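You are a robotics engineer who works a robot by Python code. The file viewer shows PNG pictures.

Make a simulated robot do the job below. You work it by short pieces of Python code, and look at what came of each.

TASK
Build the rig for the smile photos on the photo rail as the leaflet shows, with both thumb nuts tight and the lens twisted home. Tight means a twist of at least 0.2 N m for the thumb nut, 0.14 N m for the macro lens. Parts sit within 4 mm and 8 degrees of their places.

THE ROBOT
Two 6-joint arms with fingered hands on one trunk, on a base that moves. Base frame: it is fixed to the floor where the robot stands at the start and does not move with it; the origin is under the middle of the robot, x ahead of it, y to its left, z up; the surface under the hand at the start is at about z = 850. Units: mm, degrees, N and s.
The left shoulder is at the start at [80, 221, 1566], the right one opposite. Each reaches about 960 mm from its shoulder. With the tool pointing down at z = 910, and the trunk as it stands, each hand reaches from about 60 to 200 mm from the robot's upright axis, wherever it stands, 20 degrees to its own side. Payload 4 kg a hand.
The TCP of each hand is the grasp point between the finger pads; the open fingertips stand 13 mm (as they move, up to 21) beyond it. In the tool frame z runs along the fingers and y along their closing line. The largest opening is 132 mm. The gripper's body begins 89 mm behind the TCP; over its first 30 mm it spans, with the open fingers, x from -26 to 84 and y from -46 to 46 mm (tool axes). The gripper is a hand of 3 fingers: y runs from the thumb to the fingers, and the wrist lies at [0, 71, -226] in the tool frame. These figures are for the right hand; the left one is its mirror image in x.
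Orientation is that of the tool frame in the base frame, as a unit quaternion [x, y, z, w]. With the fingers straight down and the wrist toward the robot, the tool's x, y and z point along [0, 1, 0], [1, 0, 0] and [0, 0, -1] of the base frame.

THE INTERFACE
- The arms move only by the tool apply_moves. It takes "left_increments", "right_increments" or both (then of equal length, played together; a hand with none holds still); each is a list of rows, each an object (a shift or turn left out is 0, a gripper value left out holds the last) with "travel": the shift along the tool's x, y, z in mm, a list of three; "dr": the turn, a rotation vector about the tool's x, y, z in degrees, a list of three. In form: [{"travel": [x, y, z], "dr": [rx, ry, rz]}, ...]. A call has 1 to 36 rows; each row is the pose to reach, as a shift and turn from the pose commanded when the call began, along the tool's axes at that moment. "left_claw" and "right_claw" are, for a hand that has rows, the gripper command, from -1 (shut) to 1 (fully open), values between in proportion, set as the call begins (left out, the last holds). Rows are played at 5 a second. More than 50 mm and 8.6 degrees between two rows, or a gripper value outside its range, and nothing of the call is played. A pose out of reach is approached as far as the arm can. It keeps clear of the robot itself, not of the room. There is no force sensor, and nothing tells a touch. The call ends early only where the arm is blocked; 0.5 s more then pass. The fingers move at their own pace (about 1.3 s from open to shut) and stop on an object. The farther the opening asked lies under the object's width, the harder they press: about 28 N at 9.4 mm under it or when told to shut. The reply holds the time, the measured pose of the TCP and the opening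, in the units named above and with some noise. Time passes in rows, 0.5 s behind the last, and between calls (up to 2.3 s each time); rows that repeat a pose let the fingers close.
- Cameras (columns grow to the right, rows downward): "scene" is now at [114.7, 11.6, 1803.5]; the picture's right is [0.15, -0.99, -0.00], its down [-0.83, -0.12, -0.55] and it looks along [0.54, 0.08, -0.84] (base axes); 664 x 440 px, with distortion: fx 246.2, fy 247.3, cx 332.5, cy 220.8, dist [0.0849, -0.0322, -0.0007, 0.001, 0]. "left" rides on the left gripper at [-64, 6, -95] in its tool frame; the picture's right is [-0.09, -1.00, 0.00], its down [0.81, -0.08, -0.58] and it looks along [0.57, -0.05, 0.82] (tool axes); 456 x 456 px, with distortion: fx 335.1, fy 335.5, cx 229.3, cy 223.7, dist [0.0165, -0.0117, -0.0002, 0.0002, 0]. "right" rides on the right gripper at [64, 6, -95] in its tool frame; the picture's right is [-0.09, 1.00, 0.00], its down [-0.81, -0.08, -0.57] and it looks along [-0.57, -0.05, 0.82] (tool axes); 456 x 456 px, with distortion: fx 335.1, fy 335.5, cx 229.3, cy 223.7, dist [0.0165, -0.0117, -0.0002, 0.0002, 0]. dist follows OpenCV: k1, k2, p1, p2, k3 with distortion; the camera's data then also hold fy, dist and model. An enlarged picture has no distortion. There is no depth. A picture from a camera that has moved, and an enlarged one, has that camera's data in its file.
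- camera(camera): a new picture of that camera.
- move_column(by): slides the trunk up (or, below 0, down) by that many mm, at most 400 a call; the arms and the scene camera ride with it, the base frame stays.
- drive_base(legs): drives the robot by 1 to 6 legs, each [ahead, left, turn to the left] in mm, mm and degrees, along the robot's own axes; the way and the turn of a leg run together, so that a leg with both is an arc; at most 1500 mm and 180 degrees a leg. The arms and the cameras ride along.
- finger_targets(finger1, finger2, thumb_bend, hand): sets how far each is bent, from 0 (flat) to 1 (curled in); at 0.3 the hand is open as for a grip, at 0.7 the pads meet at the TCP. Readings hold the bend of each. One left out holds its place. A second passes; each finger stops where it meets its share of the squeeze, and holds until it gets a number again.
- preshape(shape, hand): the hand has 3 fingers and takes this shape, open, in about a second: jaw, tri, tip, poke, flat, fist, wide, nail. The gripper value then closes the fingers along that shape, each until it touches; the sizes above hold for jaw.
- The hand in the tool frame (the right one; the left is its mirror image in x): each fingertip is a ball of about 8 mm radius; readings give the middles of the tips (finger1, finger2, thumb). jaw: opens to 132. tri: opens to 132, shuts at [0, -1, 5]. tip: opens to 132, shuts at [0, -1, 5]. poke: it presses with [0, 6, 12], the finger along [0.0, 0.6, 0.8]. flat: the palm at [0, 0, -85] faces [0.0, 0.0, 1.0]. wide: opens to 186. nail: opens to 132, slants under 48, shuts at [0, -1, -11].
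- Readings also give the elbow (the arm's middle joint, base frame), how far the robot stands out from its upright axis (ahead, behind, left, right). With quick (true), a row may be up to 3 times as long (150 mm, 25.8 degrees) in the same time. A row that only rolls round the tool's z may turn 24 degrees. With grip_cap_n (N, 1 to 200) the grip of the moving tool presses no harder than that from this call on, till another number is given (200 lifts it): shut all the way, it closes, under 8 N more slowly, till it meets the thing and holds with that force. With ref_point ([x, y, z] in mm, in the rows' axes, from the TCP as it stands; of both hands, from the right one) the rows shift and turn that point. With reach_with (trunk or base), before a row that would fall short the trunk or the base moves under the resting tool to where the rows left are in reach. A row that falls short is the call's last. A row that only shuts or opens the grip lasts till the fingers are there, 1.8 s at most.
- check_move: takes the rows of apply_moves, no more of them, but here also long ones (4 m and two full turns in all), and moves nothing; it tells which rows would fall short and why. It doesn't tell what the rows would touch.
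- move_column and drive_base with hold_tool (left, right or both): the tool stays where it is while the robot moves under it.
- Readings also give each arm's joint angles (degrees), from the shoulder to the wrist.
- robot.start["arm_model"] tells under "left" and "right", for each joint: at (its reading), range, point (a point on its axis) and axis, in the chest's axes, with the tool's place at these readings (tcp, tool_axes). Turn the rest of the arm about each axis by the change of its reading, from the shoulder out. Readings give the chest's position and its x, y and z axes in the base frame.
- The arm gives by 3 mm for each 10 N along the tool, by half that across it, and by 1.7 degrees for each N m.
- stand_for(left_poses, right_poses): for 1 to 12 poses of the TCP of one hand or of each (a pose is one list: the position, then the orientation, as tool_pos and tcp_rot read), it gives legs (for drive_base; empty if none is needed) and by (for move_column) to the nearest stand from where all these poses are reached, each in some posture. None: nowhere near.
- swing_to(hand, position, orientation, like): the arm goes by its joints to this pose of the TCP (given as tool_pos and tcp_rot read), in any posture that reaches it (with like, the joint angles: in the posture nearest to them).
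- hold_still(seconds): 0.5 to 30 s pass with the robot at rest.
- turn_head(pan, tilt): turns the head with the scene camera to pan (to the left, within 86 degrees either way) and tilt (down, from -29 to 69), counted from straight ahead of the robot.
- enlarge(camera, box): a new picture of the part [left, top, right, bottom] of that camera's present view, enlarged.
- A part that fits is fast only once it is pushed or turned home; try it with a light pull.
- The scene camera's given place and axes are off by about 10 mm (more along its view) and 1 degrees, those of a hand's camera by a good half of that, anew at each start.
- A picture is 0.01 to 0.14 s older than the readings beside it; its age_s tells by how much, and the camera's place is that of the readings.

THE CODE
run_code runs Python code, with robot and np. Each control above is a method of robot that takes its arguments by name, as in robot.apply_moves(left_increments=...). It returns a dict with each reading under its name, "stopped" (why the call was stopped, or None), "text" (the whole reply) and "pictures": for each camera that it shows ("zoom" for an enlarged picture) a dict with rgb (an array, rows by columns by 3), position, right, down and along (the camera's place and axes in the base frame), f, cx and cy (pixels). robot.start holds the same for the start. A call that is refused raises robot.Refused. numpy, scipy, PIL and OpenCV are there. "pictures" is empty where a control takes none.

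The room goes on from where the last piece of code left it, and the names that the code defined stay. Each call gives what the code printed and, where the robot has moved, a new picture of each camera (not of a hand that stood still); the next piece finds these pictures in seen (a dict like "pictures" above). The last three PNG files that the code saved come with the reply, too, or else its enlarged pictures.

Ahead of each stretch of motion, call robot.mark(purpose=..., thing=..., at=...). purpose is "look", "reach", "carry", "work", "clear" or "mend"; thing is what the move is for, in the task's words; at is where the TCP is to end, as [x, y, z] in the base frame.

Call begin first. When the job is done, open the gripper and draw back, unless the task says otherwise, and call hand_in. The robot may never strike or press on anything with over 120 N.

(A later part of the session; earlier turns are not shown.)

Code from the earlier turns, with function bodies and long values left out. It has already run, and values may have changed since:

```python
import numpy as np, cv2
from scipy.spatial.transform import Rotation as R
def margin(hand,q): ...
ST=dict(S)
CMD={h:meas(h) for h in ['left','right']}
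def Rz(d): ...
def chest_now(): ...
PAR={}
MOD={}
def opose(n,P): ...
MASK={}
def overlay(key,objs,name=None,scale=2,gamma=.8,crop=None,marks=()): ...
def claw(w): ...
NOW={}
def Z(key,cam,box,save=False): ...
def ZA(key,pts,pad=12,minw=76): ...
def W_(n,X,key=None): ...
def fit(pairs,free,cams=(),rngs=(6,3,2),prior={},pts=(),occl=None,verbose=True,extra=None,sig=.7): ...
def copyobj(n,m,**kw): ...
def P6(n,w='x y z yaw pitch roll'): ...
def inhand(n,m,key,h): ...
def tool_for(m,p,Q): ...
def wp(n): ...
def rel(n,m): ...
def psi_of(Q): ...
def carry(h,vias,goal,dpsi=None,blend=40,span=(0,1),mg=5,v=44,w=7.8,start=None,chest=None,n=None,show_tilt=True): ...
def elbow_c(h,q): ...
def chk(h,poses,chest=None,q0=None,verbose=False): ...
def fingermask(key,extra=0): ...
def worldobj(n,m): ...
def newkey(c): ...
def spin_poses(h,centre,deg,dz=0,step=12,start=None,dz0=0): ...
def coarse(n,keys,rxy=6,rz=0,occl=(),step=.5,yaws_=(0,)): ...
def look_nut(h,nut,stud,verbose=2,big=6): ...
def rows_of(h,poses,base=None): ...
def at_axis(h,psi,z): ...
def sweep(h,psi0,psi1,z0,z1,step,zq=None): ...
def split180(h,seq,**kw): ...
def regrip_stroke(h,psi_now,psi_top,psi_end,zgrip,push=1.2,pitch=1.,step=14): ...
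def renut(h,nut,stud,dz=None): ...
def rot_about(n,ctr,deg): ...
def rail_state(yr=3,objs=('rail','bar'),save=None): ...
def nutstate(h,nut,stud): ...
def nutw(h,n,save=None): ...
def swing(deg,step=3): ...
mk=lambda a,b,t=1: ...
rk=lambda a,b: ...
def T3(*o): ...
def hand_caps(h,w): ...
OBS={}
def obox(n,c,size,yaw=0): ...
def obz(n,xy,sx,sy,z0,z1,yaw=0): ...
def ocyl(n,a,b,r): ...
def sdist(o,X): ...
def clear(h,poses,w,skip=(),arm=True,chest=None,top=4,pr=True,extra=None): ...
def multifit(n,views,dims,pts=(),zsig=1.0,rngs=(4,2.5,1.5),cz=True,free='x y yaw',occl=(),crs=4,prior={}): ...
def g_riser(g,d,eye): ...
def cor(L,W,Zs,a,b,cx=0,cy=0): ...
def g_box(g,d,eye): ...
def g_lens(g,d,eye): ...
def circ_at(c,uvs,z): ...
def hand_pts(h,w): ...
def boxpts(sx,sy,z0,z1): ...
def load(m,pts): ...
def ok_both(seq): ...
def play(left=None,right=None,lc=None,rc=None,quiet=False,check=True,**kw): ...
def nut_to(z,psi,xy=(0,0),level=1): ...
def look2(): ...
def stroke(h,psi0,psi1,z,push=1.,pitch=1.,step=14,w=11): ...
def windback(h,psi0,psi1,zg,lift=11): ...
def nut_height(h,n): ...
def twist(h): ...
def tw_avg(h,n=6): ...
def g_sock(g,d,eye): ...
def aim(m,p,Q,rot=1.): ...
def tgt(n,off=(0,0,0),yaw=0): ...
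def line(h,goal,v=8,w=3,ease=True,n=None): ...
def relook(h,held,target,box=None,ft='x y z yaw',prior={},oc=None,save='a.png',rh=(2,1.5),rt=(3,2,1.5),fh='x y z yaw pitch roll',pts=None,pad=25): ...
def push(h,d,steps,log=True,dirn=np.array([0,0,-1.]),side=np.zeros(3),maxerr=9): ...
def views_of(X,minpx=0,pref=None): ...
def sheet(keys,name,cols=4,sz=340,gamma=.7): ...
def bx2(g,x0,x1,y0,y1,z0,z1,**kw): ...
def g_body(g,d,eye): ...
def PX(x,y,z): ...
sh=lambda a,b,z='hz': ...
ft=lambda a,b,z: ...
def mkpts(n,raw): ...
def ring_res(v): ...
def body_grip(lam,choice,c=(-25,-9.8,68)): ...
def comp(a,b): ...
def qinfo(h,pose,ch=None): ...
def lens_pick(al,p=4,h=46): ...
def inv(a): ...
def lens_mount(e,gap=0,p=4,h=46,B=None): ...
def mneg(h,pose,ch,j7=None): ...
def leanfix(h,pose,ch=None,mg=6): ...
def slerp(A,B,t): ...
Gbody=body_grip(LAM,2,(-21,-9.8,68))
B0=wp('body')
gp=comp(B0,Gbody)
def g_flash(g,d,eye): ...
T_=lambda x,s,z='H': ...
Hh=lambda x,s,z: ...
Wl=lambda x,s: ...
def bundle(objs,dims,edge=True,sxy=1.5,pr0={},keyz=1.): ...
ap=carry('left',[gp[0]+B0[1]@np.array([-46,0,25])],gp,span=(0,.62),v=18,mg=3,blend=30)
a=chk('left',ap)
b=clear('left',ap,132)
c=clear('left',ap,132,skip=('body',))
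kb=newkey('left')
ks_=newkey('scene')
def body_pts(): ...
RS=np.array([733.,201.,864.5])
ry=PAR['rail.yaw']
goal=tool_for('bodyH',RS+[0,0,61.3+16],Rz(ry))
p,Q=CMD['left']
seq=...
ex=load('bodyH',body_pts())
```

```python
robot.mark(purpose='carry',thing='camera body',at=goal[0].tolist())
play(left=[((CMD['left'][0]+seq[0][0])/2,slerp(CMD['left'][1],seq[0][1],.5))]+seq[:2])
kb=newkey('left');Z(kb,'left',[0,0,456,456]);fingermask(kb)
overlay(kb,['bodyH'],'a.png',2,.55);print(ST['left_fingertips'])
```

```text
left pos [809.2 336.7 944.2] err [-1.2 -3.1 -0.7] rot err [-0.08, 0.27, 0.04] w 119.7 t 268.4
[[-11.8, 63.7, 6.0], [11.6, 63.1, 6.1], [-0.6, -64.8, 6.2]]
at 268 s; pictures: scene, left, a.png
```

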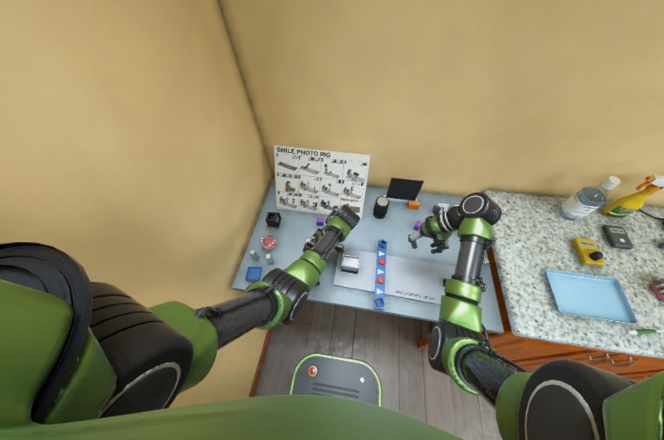

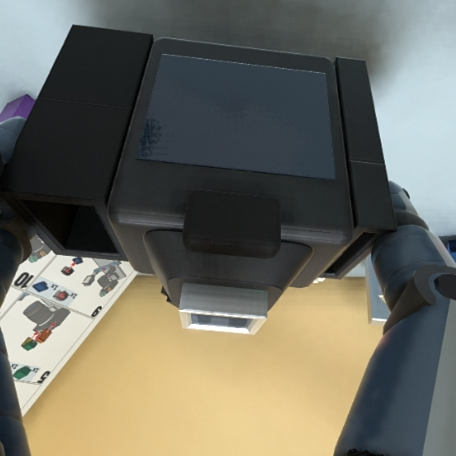

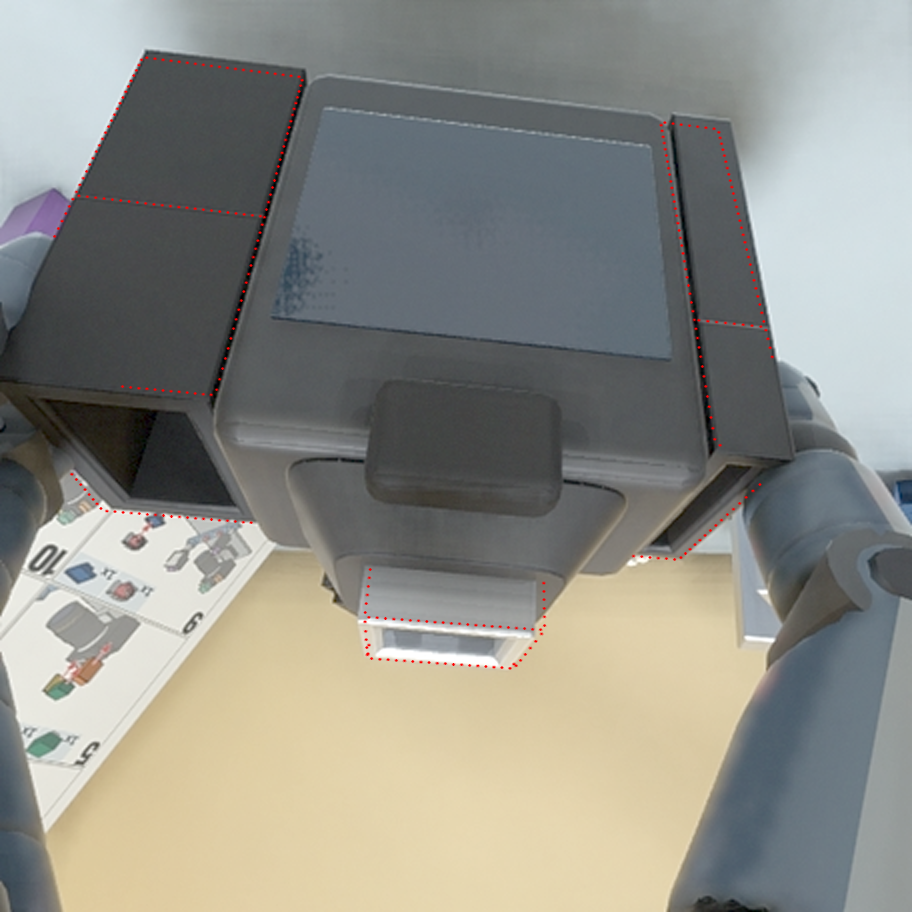

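```python
rw={kb:(2,(0,0),[(PX('x0','wy0','z0'),146,50),(PX('x0','wy1','z0'),306,68),(PX('x0','wy1','wz'),214,398),(PX('x0','sy0','z0'),671,114),(PX('x0','sy1','z0'),731,119),(PX('x0','sy1','sz'),794,458),(PX('x0','sy0','sz'),718,455),(sh(-1,-1),359,620),(sh(-1,1),536,628),(sh(1,-1),366,658),(sh(1,1),508,664),(PX('x1','sy1','sz'),679,556),(PX('x1','wy0','wz'),109,508)])}
old=opose('bodyH',PAR)
fit([('bodyH',kb)],P6('bodyH'),pts=mkpts('bodyH',rw),rngs=(2,1.5))
print('turned in hand',np.degrees(R.from_matrix(old[1].T@opose('bodyH',PAR)[1]).as_rotvec()).round(2))
goal=tool_for('bodyH',RS+[0,0,61.3+16],Rz(ry));print(goal[0],qinfo('left',goal))
p,Q=CMD['left']
seq=carry('left',[p+[0,0,45],np.r_[(p[:2]+goal[0][:2])/2+[8,8],1035.]],goal,dpsi=-162,span=(0,.97),blend=45,v=30,w=8,mg=3)
a=chk('left',seq);b=clear('left',seq,114,skip=('body',),extra=load('bodyH',body_pts()))
if a and b>12:
    play(left=seq)
    kb=newkey('left');Z(kb,'left',[0,0,456,456]);fingermask(kb)
    overlay(kb,['bodyH','riser','sockL'],'a.png',2,.55);print(ST['left_fingertips'])
```

```text
bodyH.x=-12.03(0.10)  bodyH.y=-9.83(0.07)  bodyH.z=76.52(0.06)  bodyH.yaw=-0.38(0.09)  bodyH.pitch=-26.52(0.10)  bodyH.roll=-178.43(0.09)
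bodyH/l_107 n173 m0.32
turned in hand [1.  1.9 0.7]
[ 730.4  225.6 1015.9] m 10 e258 [-15, -1, 0, 99, 14, -54, -162]
left rows 22 min margin 3 at 0 max step 10 elbow 252 minJ4 57 end q [ -14.6   -1.     0.    98.8   14.5  -54.1 -161.6]
clear left [('riser', (15.8, 'load', 21)), ('table', (23.5, 'load', 0)), ('flashN', (48.7, 'load', 0)), ('purL', (76.9, 'load', 0))]
left pos [ 729.2  223.  1017.2] err [-1.2 -2.6  1.3] rot err [-0.07, 0.14, 0.19] w 119.6 t 273.2
[[-11.5, 63.2, 6.4], [11.6, 63.1, 6.1], [-0.6, -64.8, 6.2]]
at 273 s; pictures: scene, left, a.png
```

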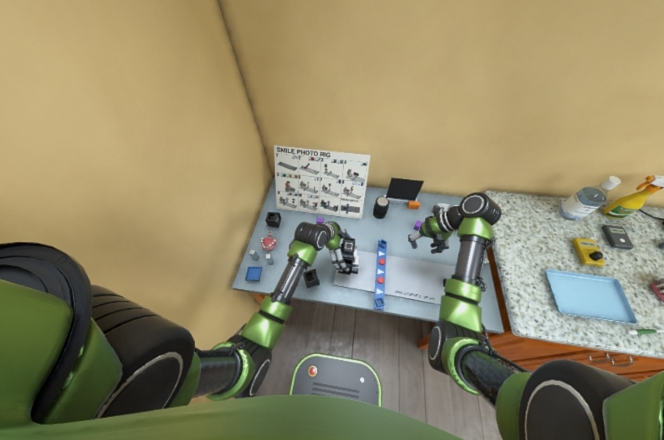

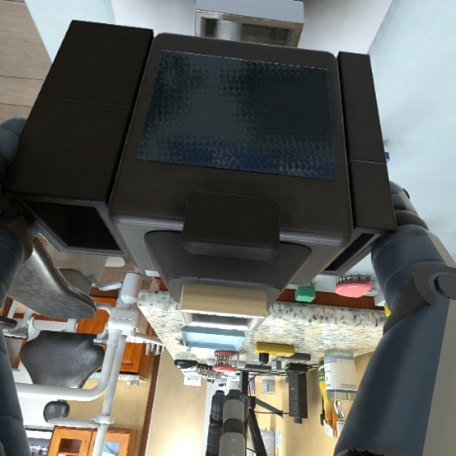

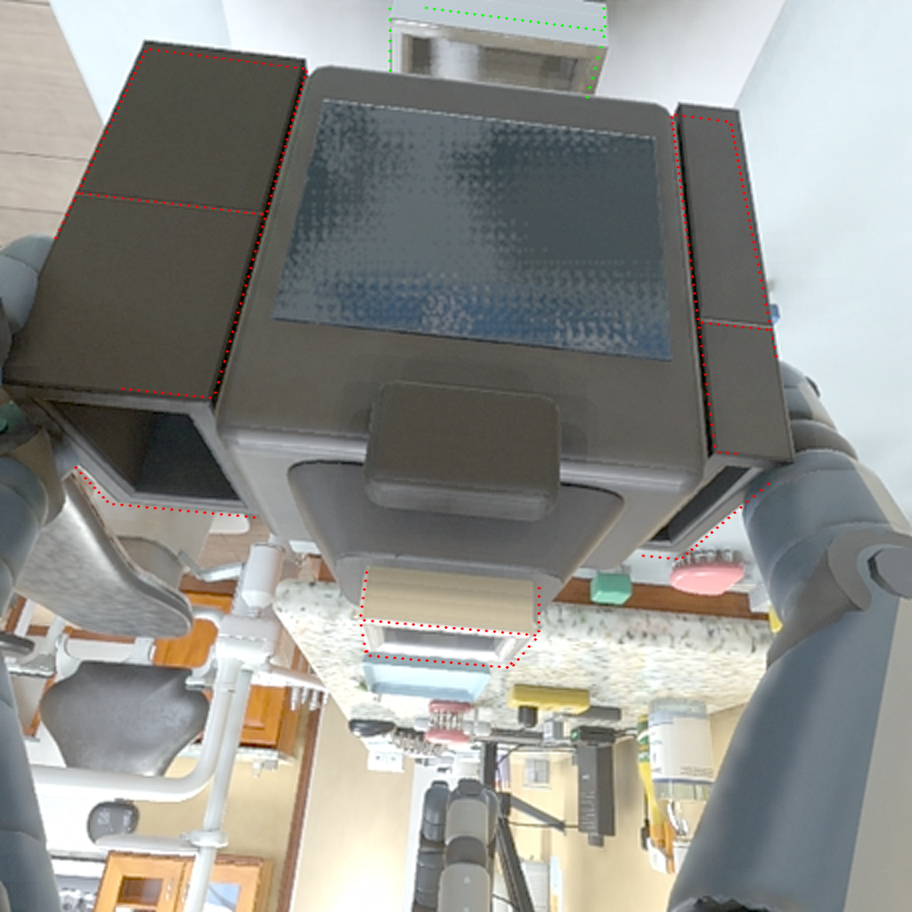

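```python
def ptsfit(n,k,L,free='x y z yaw pitch roll',rngs=(2,1.5),s=2,o=(0,0),**kw):
    fit([(n,k)] if rngs else [],P6(n,free),pts=mkpts(n,{k:(s,o,L)}),rngs=rngs or (),**kw)
old=opose('bodyH',PAR)
ptsfit('bodyH',kb,[(PX('x0','wy0','z0'),144,41),(PX('x0','wy1','z0'),307,59),(PX('x0','wy1','wz'),214,401),(PX('x0','sy0','z0'),678,103),(PX('x0','sy1','z0'),738,109),(PX('x0','sy1','sz'),793,460),(PX('x0','sy0','sz'),716,457),(sh(-1,-1),362,619),(sh(-1,1),535,628),(sh(1,-1),368,654),(sh(1,1),508,661),(PX('x1','sy1','sz'),677,550),(PX('x1','wy0','wz'),118,501)])
print('turned in hand',np.degrees(R.from_matrix(old[1].T@opose('bodyH',PAR)[1]).as_rotvec()).round(2))
k2=newkey('left');Z(k2,'left',[130,0,380,250]);fingermask(k2)
overlay(k2,['bodyH','riser'],'a.png',2,.7)
ks_=newkey('scene');ZA(ks_,[[733,200,960]],pad=20);overlay(ks_,['bodyH','riser','sockL'],'b.png',2,.6)
print(rel('bodyH','riser'))
```

```text
bodyH.x=-15.31(0.09)  bodyH.y=-10.54(0.07)  bodyH.z=76.60(0.06)  bodyH.yaw=-1.02(0.08)  bodyH.pitch=-28.93(0.08)  bodyH.roll=-177.96(0.07)
bodyH/l_108 n181 m0.25
turned in hand [0.2 2.4 0.5]
(array([-1. , -0.1, 77.4]), array([-179.4,    2.4,    0.5]))
at 273 s; pictures: a.png, b.png
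```

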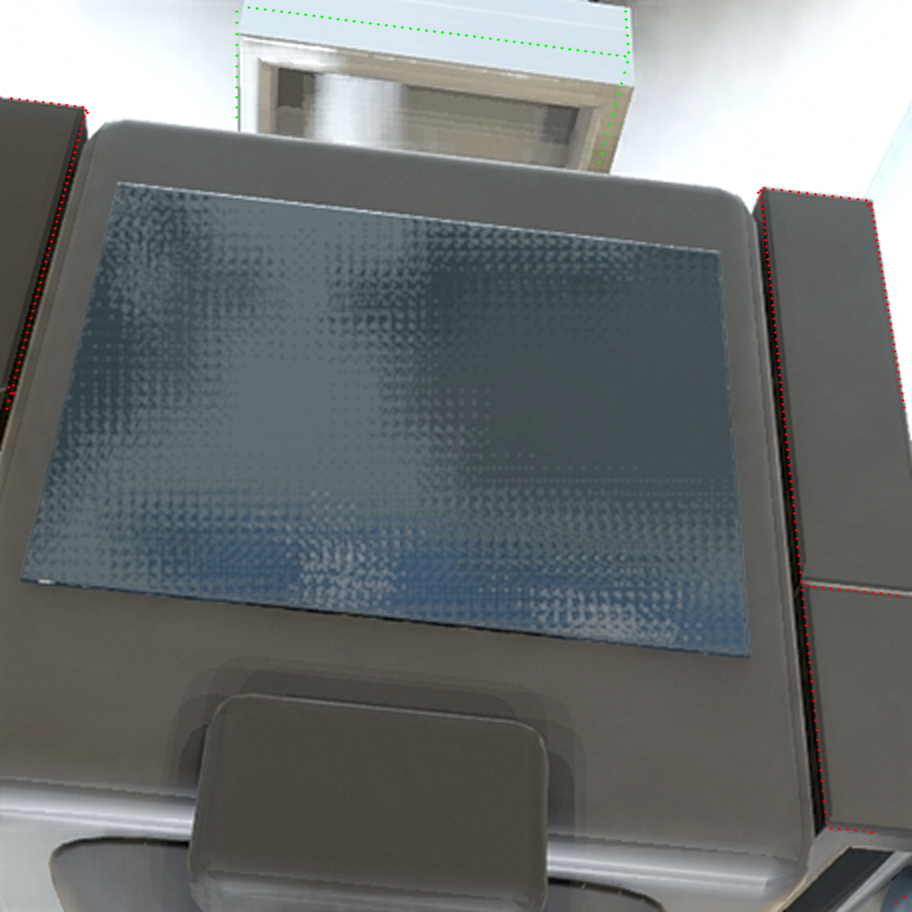

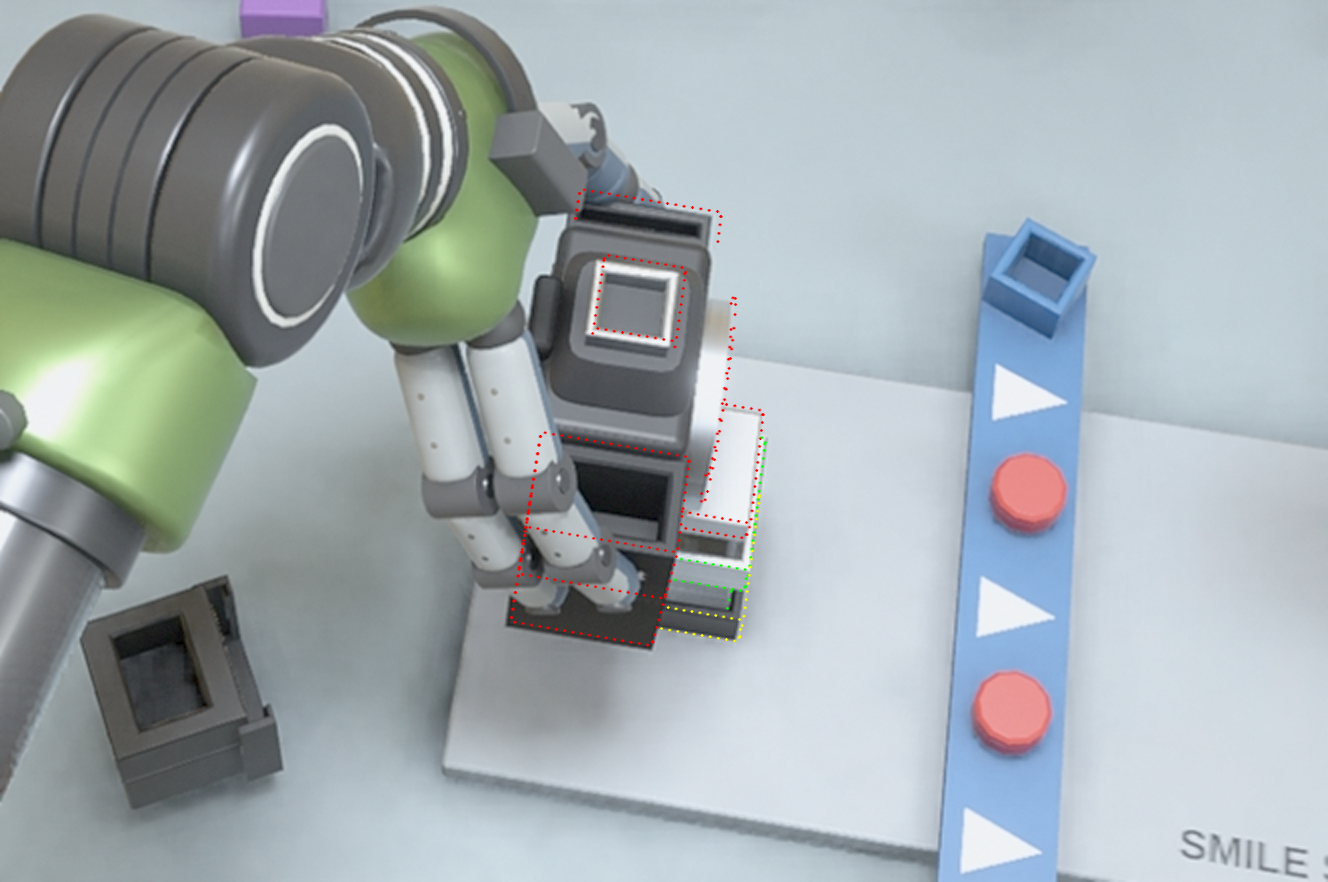

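```python
copyobj('riser','riserL');PAR['riserL.yaw']=ry;PAR['riserL.pitch']=PAR['riserL.roll']=0
rc=lambda a,b,z='H':cor('RL','RW',z,a,b)
ptsfit('riserL',k2,[(rc(-1,-1),241,36),(rc(-1,1),634,87),(rc(-1,1,'H1'),630,6)],free='x y z yaw',occl=['riserL','bodyH'],prior={'riserL.z':(865,2),'riserL.yaw':(ry,.5)})
print('hand',rel('bodyH','riserL'))
overlay(k2,['bodyH','riserL'],'a.png',2,.7)
worldobj('bodyH','bodyS');copyobj('riser','riserS');PAR['riserS.yaw']=ry
MASK[ks_]=[[(0,0),(290,0),(275,150),(278,215),(322,285),(320,310),(240,310),(0,440)]]
oc=['bodyS','riserS']
print(coarse('bodyS',[ks_],4,0,occl=oc))
fit([('bodyS',ks_)],P6('bodyS','x y yaw pitch'),rngs=(2,1.5,1.5),occl=oc)
fit([('riserS',ks_)],P6('riserS','x y'),rngs=(2,1.5,1.5),occl=oc)
print('head',rel('bodyS','riserS'))
overlay(ks_,oc,'b.png',3,.7,crop=[700,250,1300,1000])
```

```text
riserL.x=733.75(0.09)  riserL.y=200.72(0.19)  riserL.z=868.03(0.31)  riserL.yaw=-102.39(0.16)
riserL/l_109 n46 m0.20
hand (array([-0.1, -0.8, 73.6]), array([0.5, 2.3, 0.1]))
(np.float64(0.942949205642339), array([-2. ,  1.5,  0. ]), 0)
bodyS.x=731.36(0.09)  bodyS.y=202.17(0.18)  bodyS.yaw=-100.75(0.12)  bodyS.pitch=1.80(0.12)
bodyS/s_110 n119 m0.40
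riserS.x=733.54(0.15)  riserS.y=202.30(0.16)
riserS/s_110 n27 m0.11
head (array([ 0.5, -1.6, 77.4]), array([ 1.8,  1.8, -0.3]))
at 273 s; pictures: a.png, b.png
```

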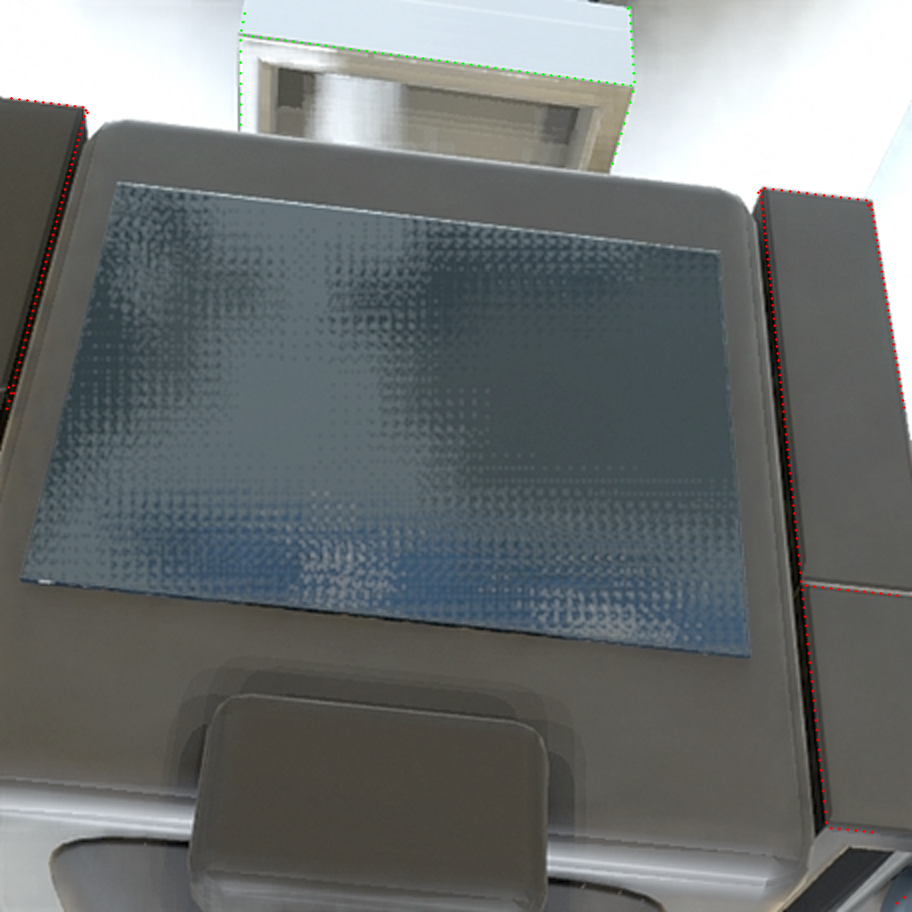

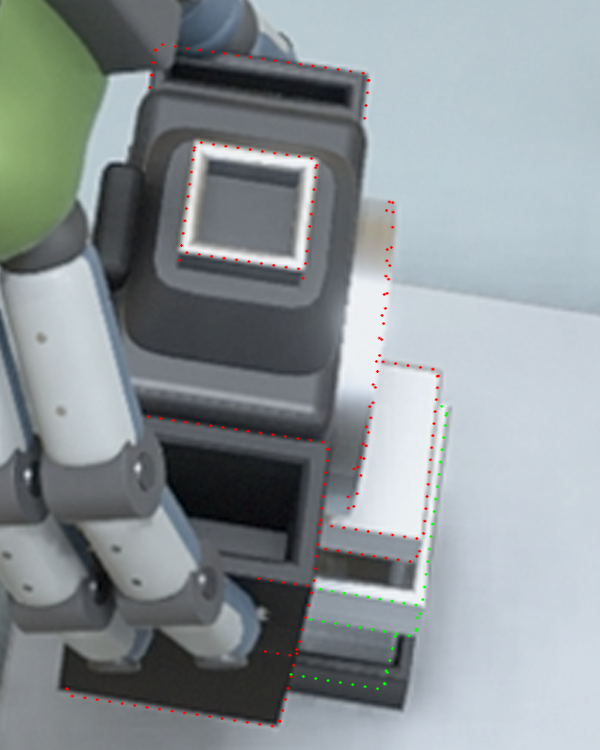

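```python
p,Q=tgt('riserL',[-.4,-.2,61.3+3],-.7)
g=aim('bodyH',p,Q)
robot.mark(purpose='carry',thing='camera body',at=g[0].tolist())
play(left=line('left',g,5,1.2))
def look_body():
    global kb,k2,ks_
    kb=newkey('left');Z(kb,'left',[0,0,456,456]);fingermask(kb)
    k2=newkey('left');Z(k2,'left',[130,0,380,250]);fingermask(k2)
    old=opose('bodyH',PAR)
    fit([('bodyH',kb),('bodyH',k2)],P6('bodyH'),rngs=(4,3,2,1.5),verbose=2)
    print('turned in hand',np.degrees(R.from_matrix(old[1].T@opose('bodyH',PAR)[1]).as_rotvec()).round(2))
    oc=['riserL','bodyH'];coarse('riserL',[k2],2,1,occl=oc)
    fit([('riserL',k2)],P6('riserL','x y z yaw'),rngs=(3,2,1.5),occl=oc,prior={'riserL.z':(868,1.5),'riserL.yaw':(ry,.5)},verbose=2)
    print('hand',rel('bodyH','riserL'));overlay(k2,['bodyH','riserL'],'a.png',1.6,.7)
    ks_=newkey('scene');ZA(ks_,[[733,200,960]],pad=20);worldobj('bodyH','bodyS');PAR['bodyS.z']+=PAR['riserS.z']-PAR['riserL.z']
    MASK[ks_]=[[(0,0),(290,0),(275,150),(278,215),(322,285),(320,310),(240,310),(0,440)]];oc=['bodyS','riserS']
    coarse('bodyS',[ks_],4,0,occl=oc);fit([('bodyS',ks_)],P6('bodyS','x y yaw pitch'),rngs=(2,1.5,1.5),occl=oc,verbose=False)
    fit([('riserS',ks_)],P6('riserS','x y'),rngs=(2,1.5,1.5),occl=oc,verbose=False)
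    print('head',rel('bodyS','riserS'));overlay(ks_,oc,'b.png',3,.7,crop=[700,250,1300,1000])
look_body()
```

```text
left pos [ 731.   226.2 1006.5] err [-1.3 -2.6  0.8] rot err [0.03, -0.09, 0.03] w 119.6 t 274.2
bodyH.x=-15.36(0.06)  bodyH.y=-11.06(0.05)  bodyH.z=76.99(0.05)  bodyH.yaw=-1.30(0.06)  bodyH.pitch=-29.03(0.06)  bodyH.roll=-177.58(0.05)
turned in hand [0.2 0.1 0.2]
riserL.x=733.68(0.09)  riserL.y=201.39(0.20)  riserL.z=868.06(0.31)  riserL.yaw=-102.76(0.13)
hand (array([ 0.2,  0.6, 63.4]), array([-0.2,  0.2,  0.4]))
head (array([ 0.6,  1.3, 63.3]), array([-0.2, -0.5,  0.1]))
at 274 s; pictures: scene, left, a.png, b.png
```

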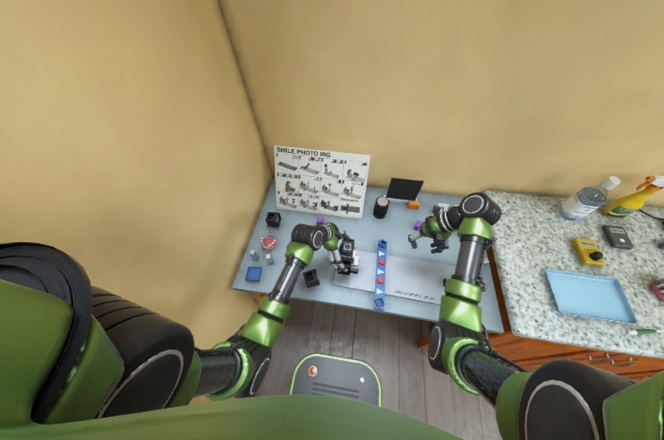

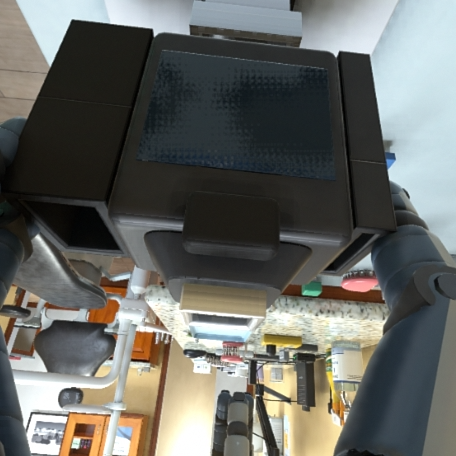

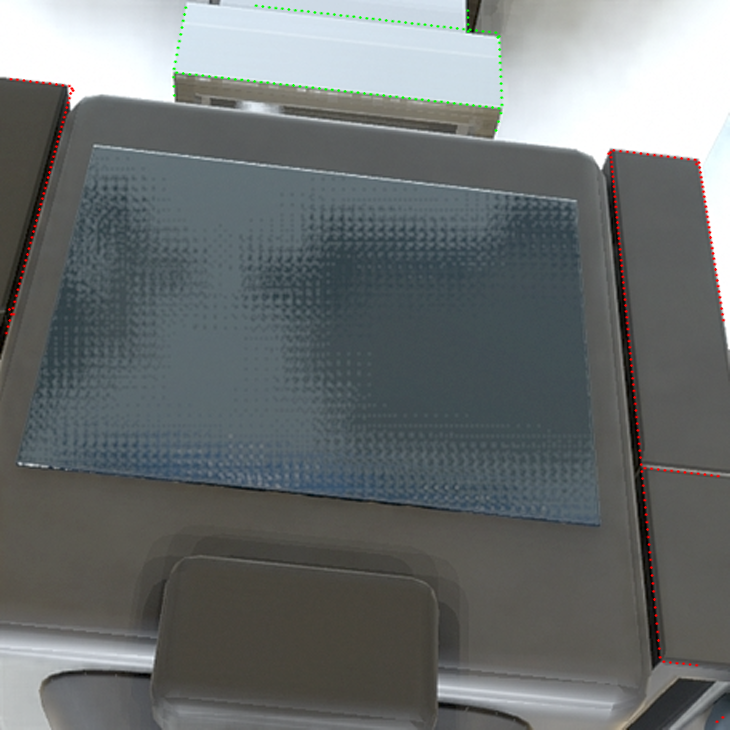

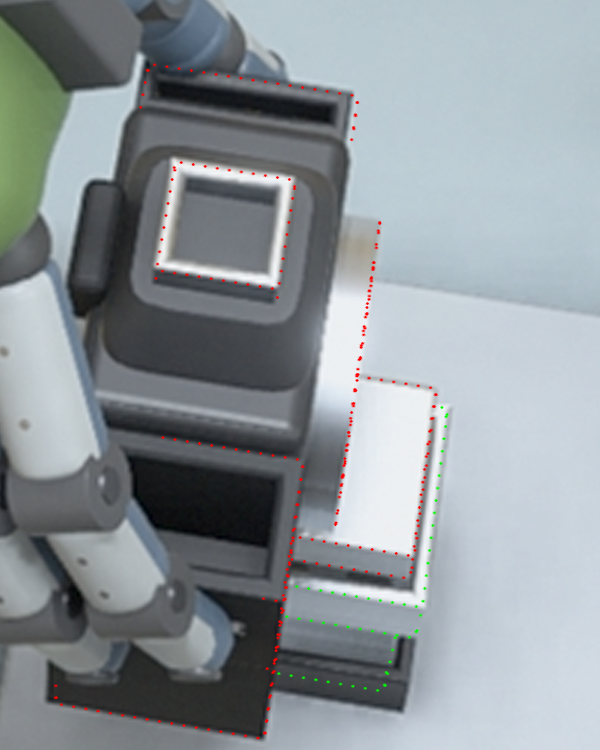

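```python
side=Rz(ry)@np.array([-.3,-.7,0])
push('left',None,[8,7.5],side=side,maxerr=2.6)
look_body()
```

```text
cmd 997.7 meas 997.7 give 0.0 err [ 0.7 -1.9  0. ] w 119.6 [[-11.5, 63.2, 6.4], [11.6, 63.1, 6.1], [-0.6, -64.8, 6.2]]
cmd 990.2 meas 991.8 give 1.7 err [ 0.9 -3.1  1.7] w 119.7 [[-11.5, 63.2, 6.4], [11.6, 63.1, 6.1], [-0.6, -64.8, 6.2]]
bodyH.x=-15.09(0.06)  bodyH.y=-11.20(0.05)  bodyH.z=76.98(0.05)  bodyH.yaw=-1.28(0.06)  bodyH.pitch=-28.88(0.06)  bodyH.roll=-177.57(0.05)
turned in hand [ 0.  -0.1 -0. ]
riserL.x=735.02(0.08)  riserL.y=199.18(0.25)  riserL.z=866.76(0.38)  riserL.yaw=-102.87(0.13)
hand (array([-1.7,  0.6, 50.1]), array([-0. ,  0.1,  0.5]))
head (array([ 0.4,  0.8, 50.1]), array([-0.2, -0.8,  0.1]))
at 276 s; pictures: scene, left, a.png, b.png
```

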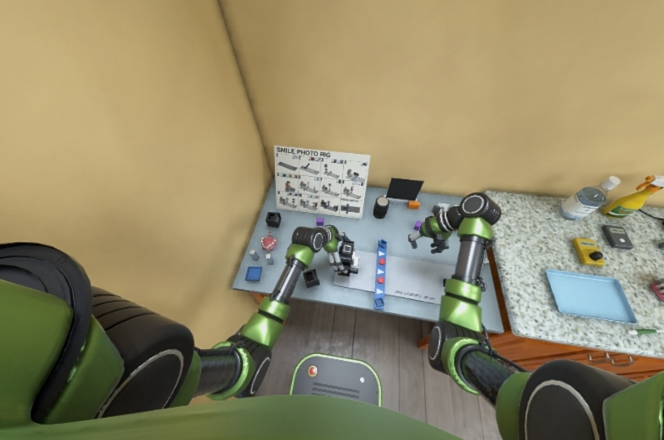

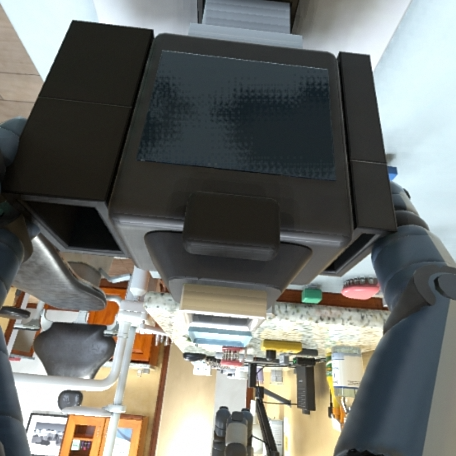

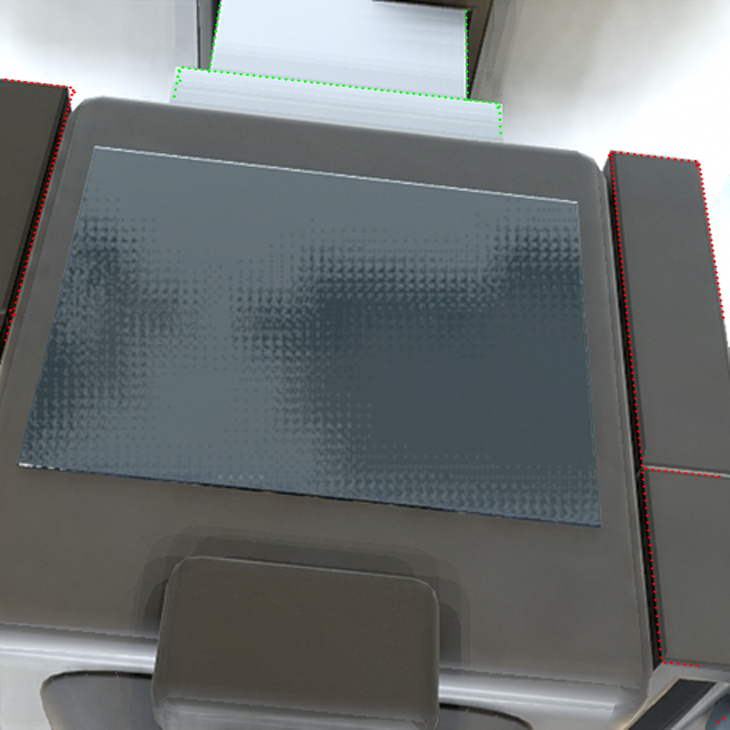

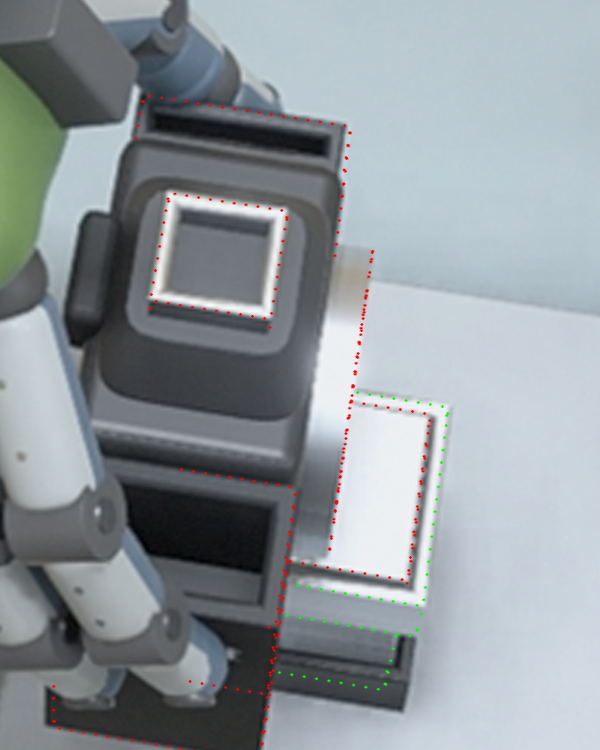

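```python
robot.mark(purpose='work',thing='camera body',at=(CMD['left'][0]-[0,0,3]).tolist())
push('left',None,[3])
worldobj('bodyH','body');B1=(np.array([733.,201.,914.]),Rz(ry));print(wp('body')[0])
c0=chest_now()
def qn(h,pose,ch):
    q=mneg(h,pose,ch)
    if q is None: return 'None'
    E=elbow_c(h,q);return 'm%3.0f e%3.0f %s'%(margin(h,q),np.hypot(max(E[0]+40,0),E[1]),q.round().astype(int).tolist())
for dz in(0,100,170,240):
    ch=(c0[0]-[0,0,dz],c0[1]);print('dz',dz)
    for lam in(45,55,65,75): print('   L',lam,qn('left',comp(B1,body_grip(lam,2,(-30.5,-9.3,52))),ch))
    for e in(-15,0,30,50,65): print('   R',e,qn('right',lens_mount(e),ch))
    for al in(0,15,30): print('   pick',al,qn('right',lens_pick(al),ch))
```

```text
cmd 987.2 meas 991.5 give 4.3 err [ 1.  -2.8  4.3] w 119.6 [[-11.5, 63.2, 6.4], [11.6, 63.1, 6.1], [-0.6, -64.8, 6.2]]
[736.  201.  916.5]
dz 0
   L 45 m -3 e262 [-4, -1, 0, 84, 49, -43, 175]
   L 55 m  9 e269 [0, 0, 0, 77, 66, -45, 163]
   L 65 m 19 e280 [3, 2, 0, 68, 82, -49, 153]
   L 75 m 28 e300 [5, 6, 0, 56, 96, -55, 144]
   R -15 m 54 e247 [-43, -4, 0, 59, -90, -43, 118]
   R 0 m 56 e257 [-42, -10, 0, 77, -55, -43, 82]
   R 30 m 43 e251 [-34, -8, 0, 94, -15, -72, 42]
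   R 50 m 20 e252 [-28, 0, 0, 93, -2, -95, 32]
   R 65 m  6 e272 [-24, 8, 0, 86, 4, -109, 29]
   pick 0 None
   pick 15 None
   pick 30 None
dz 100
   L 45 m  2 e258 [-4, -3, 0, 102, 39, -55, -170]
   L 55 m -5 e259 [0, -3, 0, 97, 53, -54, -177]
   L 65 m -4 e262 [3, -2, 0, 91, 68, -54, 176]
   L 75 m  4 e268 [5, -1, 0, 83, 82, -55, 168]
   R -15 m 52 e268 [-43, -14, 0, 87, -71, -46, 90]
   R 0 m 48 e272 [-42, -15, 0, 99, -44, -55, 65]
   R 30 m 27 e252 [-34, -9, 0, 111, -14, -88, 38]
   R 50 m  4 e254 [-28, 2, 0, 108, -3, -111, 31]
   R 65 m-10 e276 [-24, 10, 0, 100, 5, -125, 30]
   pick 0 None
   pick 15 None
   pick 30 None
dz 170
   L 45 m 10 e263 [-4, -1, 0, 112, 35, -65, -162]
   L 55 m  6 e261 [0, -2, 0, 108, 47, -61, -166]
   L 65 m  0 e260 [3, -3, 0, 103, 61, -59, -172]
   L 75 m -6 e262 [5, -2, 0, 96, 74, -58, -178]
   R -15 m 45 e277 [-43, -17, 0, 102, -61, -51, 76]
   R 0 m 35 e275 [-42, -17, 0, 112, -39, -63, 56]
   R 30 m 15 e249 [-34, -6, 0, 121, -14, -100, 35]
   R 50 m -8 e259 [-28, 5, 0, 116, -3, -123, 31]
   R 65 m-21 e287 [-24, 14, 0, 108, 6, -136, 31]
   pick 0 None
   pick 15 None
   pick 30 None
dz 240
   L 45 m 17 e276 [-4, 3, 0, 120, 32, -75, -155]
   L 55 m 15 e272 [0, 1, 0, 117, 44, -70, -157]
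   L 65 m 12 e268 [3, -1, 0, 113, 55, -65, -160]
   L 75 m  7 e264 [5, -2, 0, 107, 67, -62, -165]
   R -15 m 33 e281 [-43, -18, 0, 114, -54, -57, 64]
   R 0 m 24 e272 [-42, -16, 0, 123, -36, -73, 48]
   R 30 m  3 e248 [-34, -1, 0, 128, -15, -112, 32]
   R 50 m-20 e272 [-28, 11, 0, 122, -3, -135, 30]
   R 65 m-32 e305 [-24, 19, 0, 113, 7, -147, 33]
   pick 0 m 49 e384 [1, 26, 0, 51, 96, -52, -12]
   pick 15 m 30 e444 [6, 37, 0, 32, 94, -72, -18]
   pick 30 None
at 276 s; pictures: scene
```

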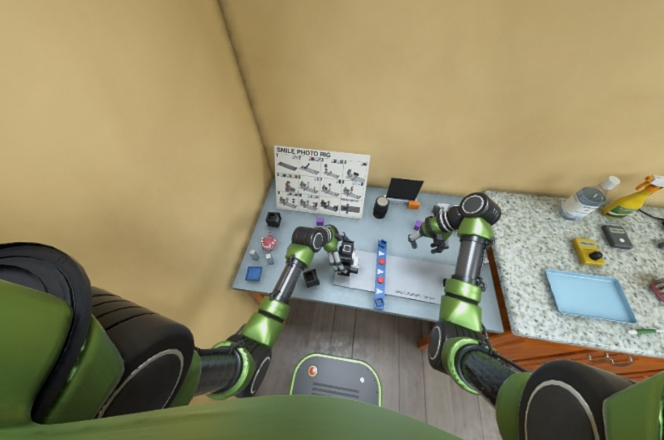

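```python
print({k:round(float(v),1) for k,v in PAR.items() if k.startswith('lens')})
vs=views_of([1009,36,900],1.0)
for v in vs[:12]: print(v)
kq=newkey('scene');ZA(kq,[[1009,36,900]],pad=10)
sheet([v[1] for v in vs[:7]]+[kq],'a.png',4,340,.55)
```

```text
{'lens.x': 1009.0, 'lens.y': 36.0, 'lens.z': 850.3, 'lens.yaw': 0.0, 'lens.pitch': 0.0, 'lens.roll': 0.0, 'lens:r1': 31.0, 'lens:r2': 33.0, 'lens:z1': 25.0, 'lens:z2': 62.0, 'lens:z3': 94.0, 'lens:rm': 23.0, 'lens:H': 100.0}
(np.float64(3.88), 'l27l', [929.0, 70.0, 1151.0])
(np.float64(2.28), 's24', [416.0, 121.0, 1839.0])
(np.float64(1.5), 'l27', [929.0, 70.0, 1151.0])
(np.float64(1.46), 's31', [586.0, 92.0, 1839.0])
(np.float64(1.38), 's27', [583.0, 90.0, 1839.0])
(np.float64(1.23), 's20b', [418.0, 120.0, 1839.0])
(np.float64(1.07), 's2R', [417.0, 123.0, 1820.0])
(np.float64(1.06), 'l_92', [676.0, 214.0, 1043.0])
(np.float64(1.02), 'l_90', [675.0, 219.0, 1053.0])
at 276 s; pictures: a.png
```

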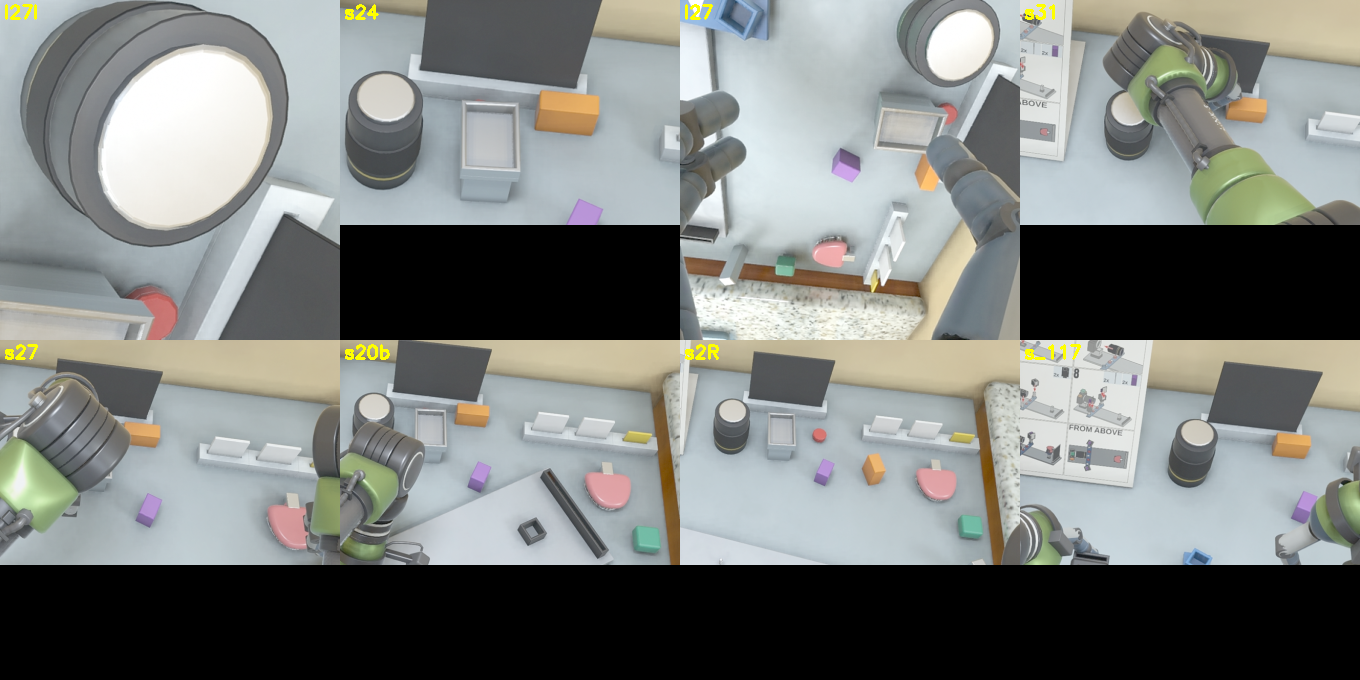

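```python
for q,v in dict(r2=32.2,rm=23.8).items(): PAR['lens:'+q]=v
PAR['lens.x']=1009.4;PAR['lens.y']=35.7
overlay('l27l',['lens'],'a.png',2,.6);overlay('l_90',['lens'],'b.png',5,.5,crop=[100,1700,760,2280]);overlay('s24',['lens'],'c.png',3.5,.5,crop=[0,400,700,1400])
```

```text
at 276 s; pictures: a.png, b.png, c.png
```

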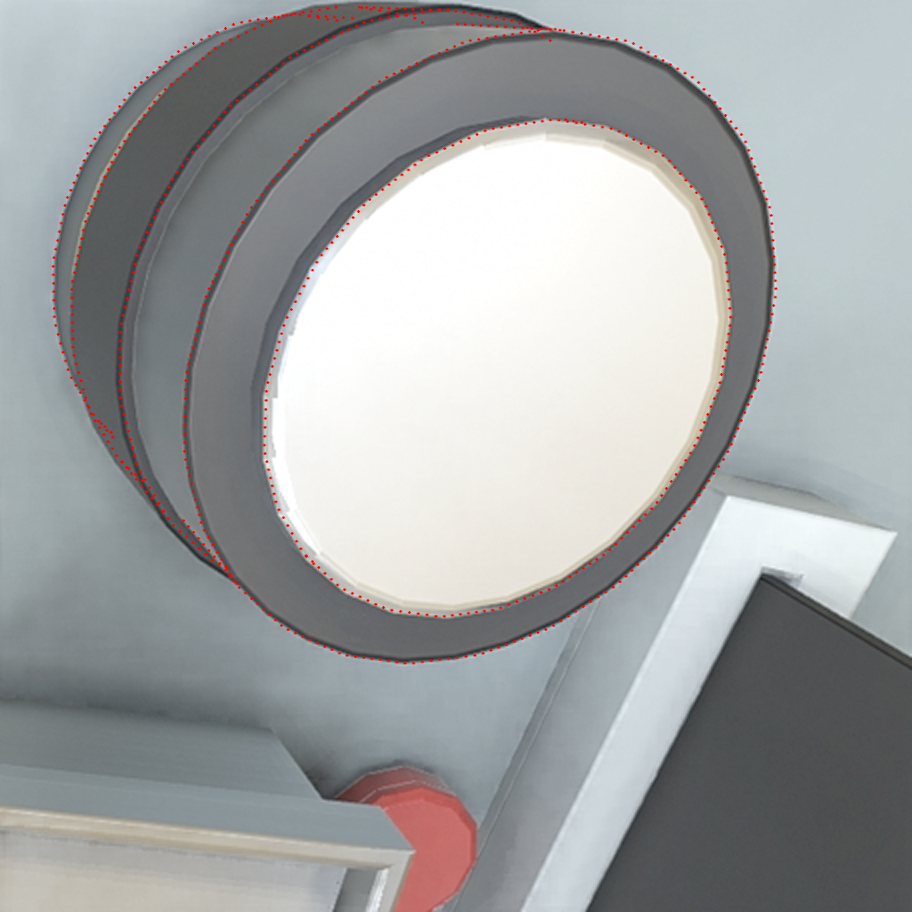

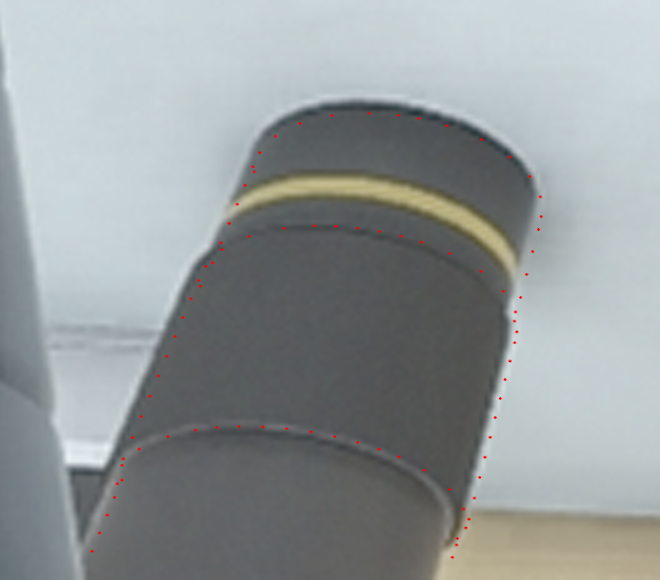

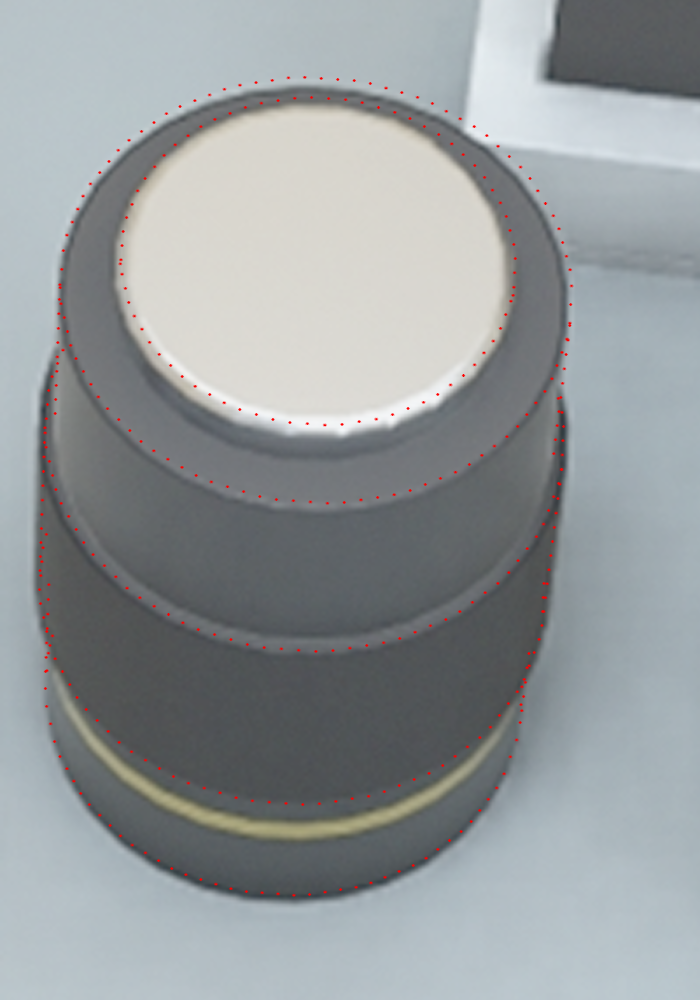

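```python
def g_lens(g,d,eye):
    g.cylz(0,0,d('r1'),0,d('z1'),eye,top=False,n=24);g.cylz(0,0,d('r2'),d('z1'),d('z2'),eye,n=24);g.cylz(0,0,d('r1'),d('z2'),d('z3'),eye,bot=False,n=24);g.cylz(0,0,d('rm'),d('z3'),d('H'),eye,n=24)
MOD['lens']['fn']=g_lens
for k in('l_90','l_92'): fingermask(k)
multifit('lens',['l27l','s24','l_90',kq,'s2R'],'r1 r2 z1 z2 z3 rm H',free='x y',rngs=(3,2,1.5))
overlay('l27l',['lens@l27l'],'a.png',1.5,.6)
for n in('lens','lensm','backdrop','bstand','purR','leaflet','orange'): print(n,OBS[n])
```

```text
lens {'lens:r1': np.float64(31.04), 'lens:r2': np.float64(32.52), 'lens:z1': np.float64(25.66), 'lens:z2': np.float64(63.82), 'lens:z3': np.float64(93.44), 'lens:rm': np.float64(23.98), 'lens:H': np.float64(99.38)}
    l27l [1009.5, 35.5, 850.4, 0.0] 410 0.32
    s24 [1008.3, 36.0, 850.5, 0.0] 192 0.35
    l_90 [1006.4, 35.3, 850.2, 0.0] 60 0.39
    s_117 [1008.5, 35.8, 850.3, 0.0] 115 0.18
    s2R [1008.6, 36.2, 850.1, 0.0] 117 0.21
lens ('c', array([1009.4,   35.7,  850. ]), array([1009.4,   35.7,  944. ]), 32.2)
lensm ('c', array([1009.4,   35.7,  940. ]), array([1009.4,   35.7,  950. ]), 24)
backdrop ('b', array([1075.4,  -74.9,  935. ]), array([ 2., 70., 85.]), array([[ 1. ,  0.2,  0. ],
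       [-0.2,  1. ,  0. ],
       [ 0. ,  0. ,  1. ]]))
bstand ('b', array([1075.4,  -74.9,  863.5]), array([14. , 82. , 13.5]), array([[ 1. ,  0.2,  0. ],
       [-0.2,  1. ,  0. ],
       [ 0. ,  0. ,  1. ]]))
purR ('b', array([ 923.7, -126. ,  867.2]), array([16. , 11. , 17.2]), array([[ 0.9,  0.5,  0. ],
       [-0.5,  0.9,  0. ],
       [ 0. ,  0. ,  1. ]]))
leaflet ('b', array([1062.,  325., 1010.]), array([  2. , 210. , 167.5]), array([[ 1. ,  0.2,  0.3],
       [-0.2,  1. , -0. ],
       [-0.3,  0. ,  1. ]]))
orange ('b', array([1039.3, -131. ,  868. ]), array([10.1, 25.8, 18. ]), array([[ 1. ,  0.2,  0. ],
       [-0.2,  1. ,  0. ],
       [ 0. ,  0. ,  1. ]]))
at 276 s; pictures: a.png
```

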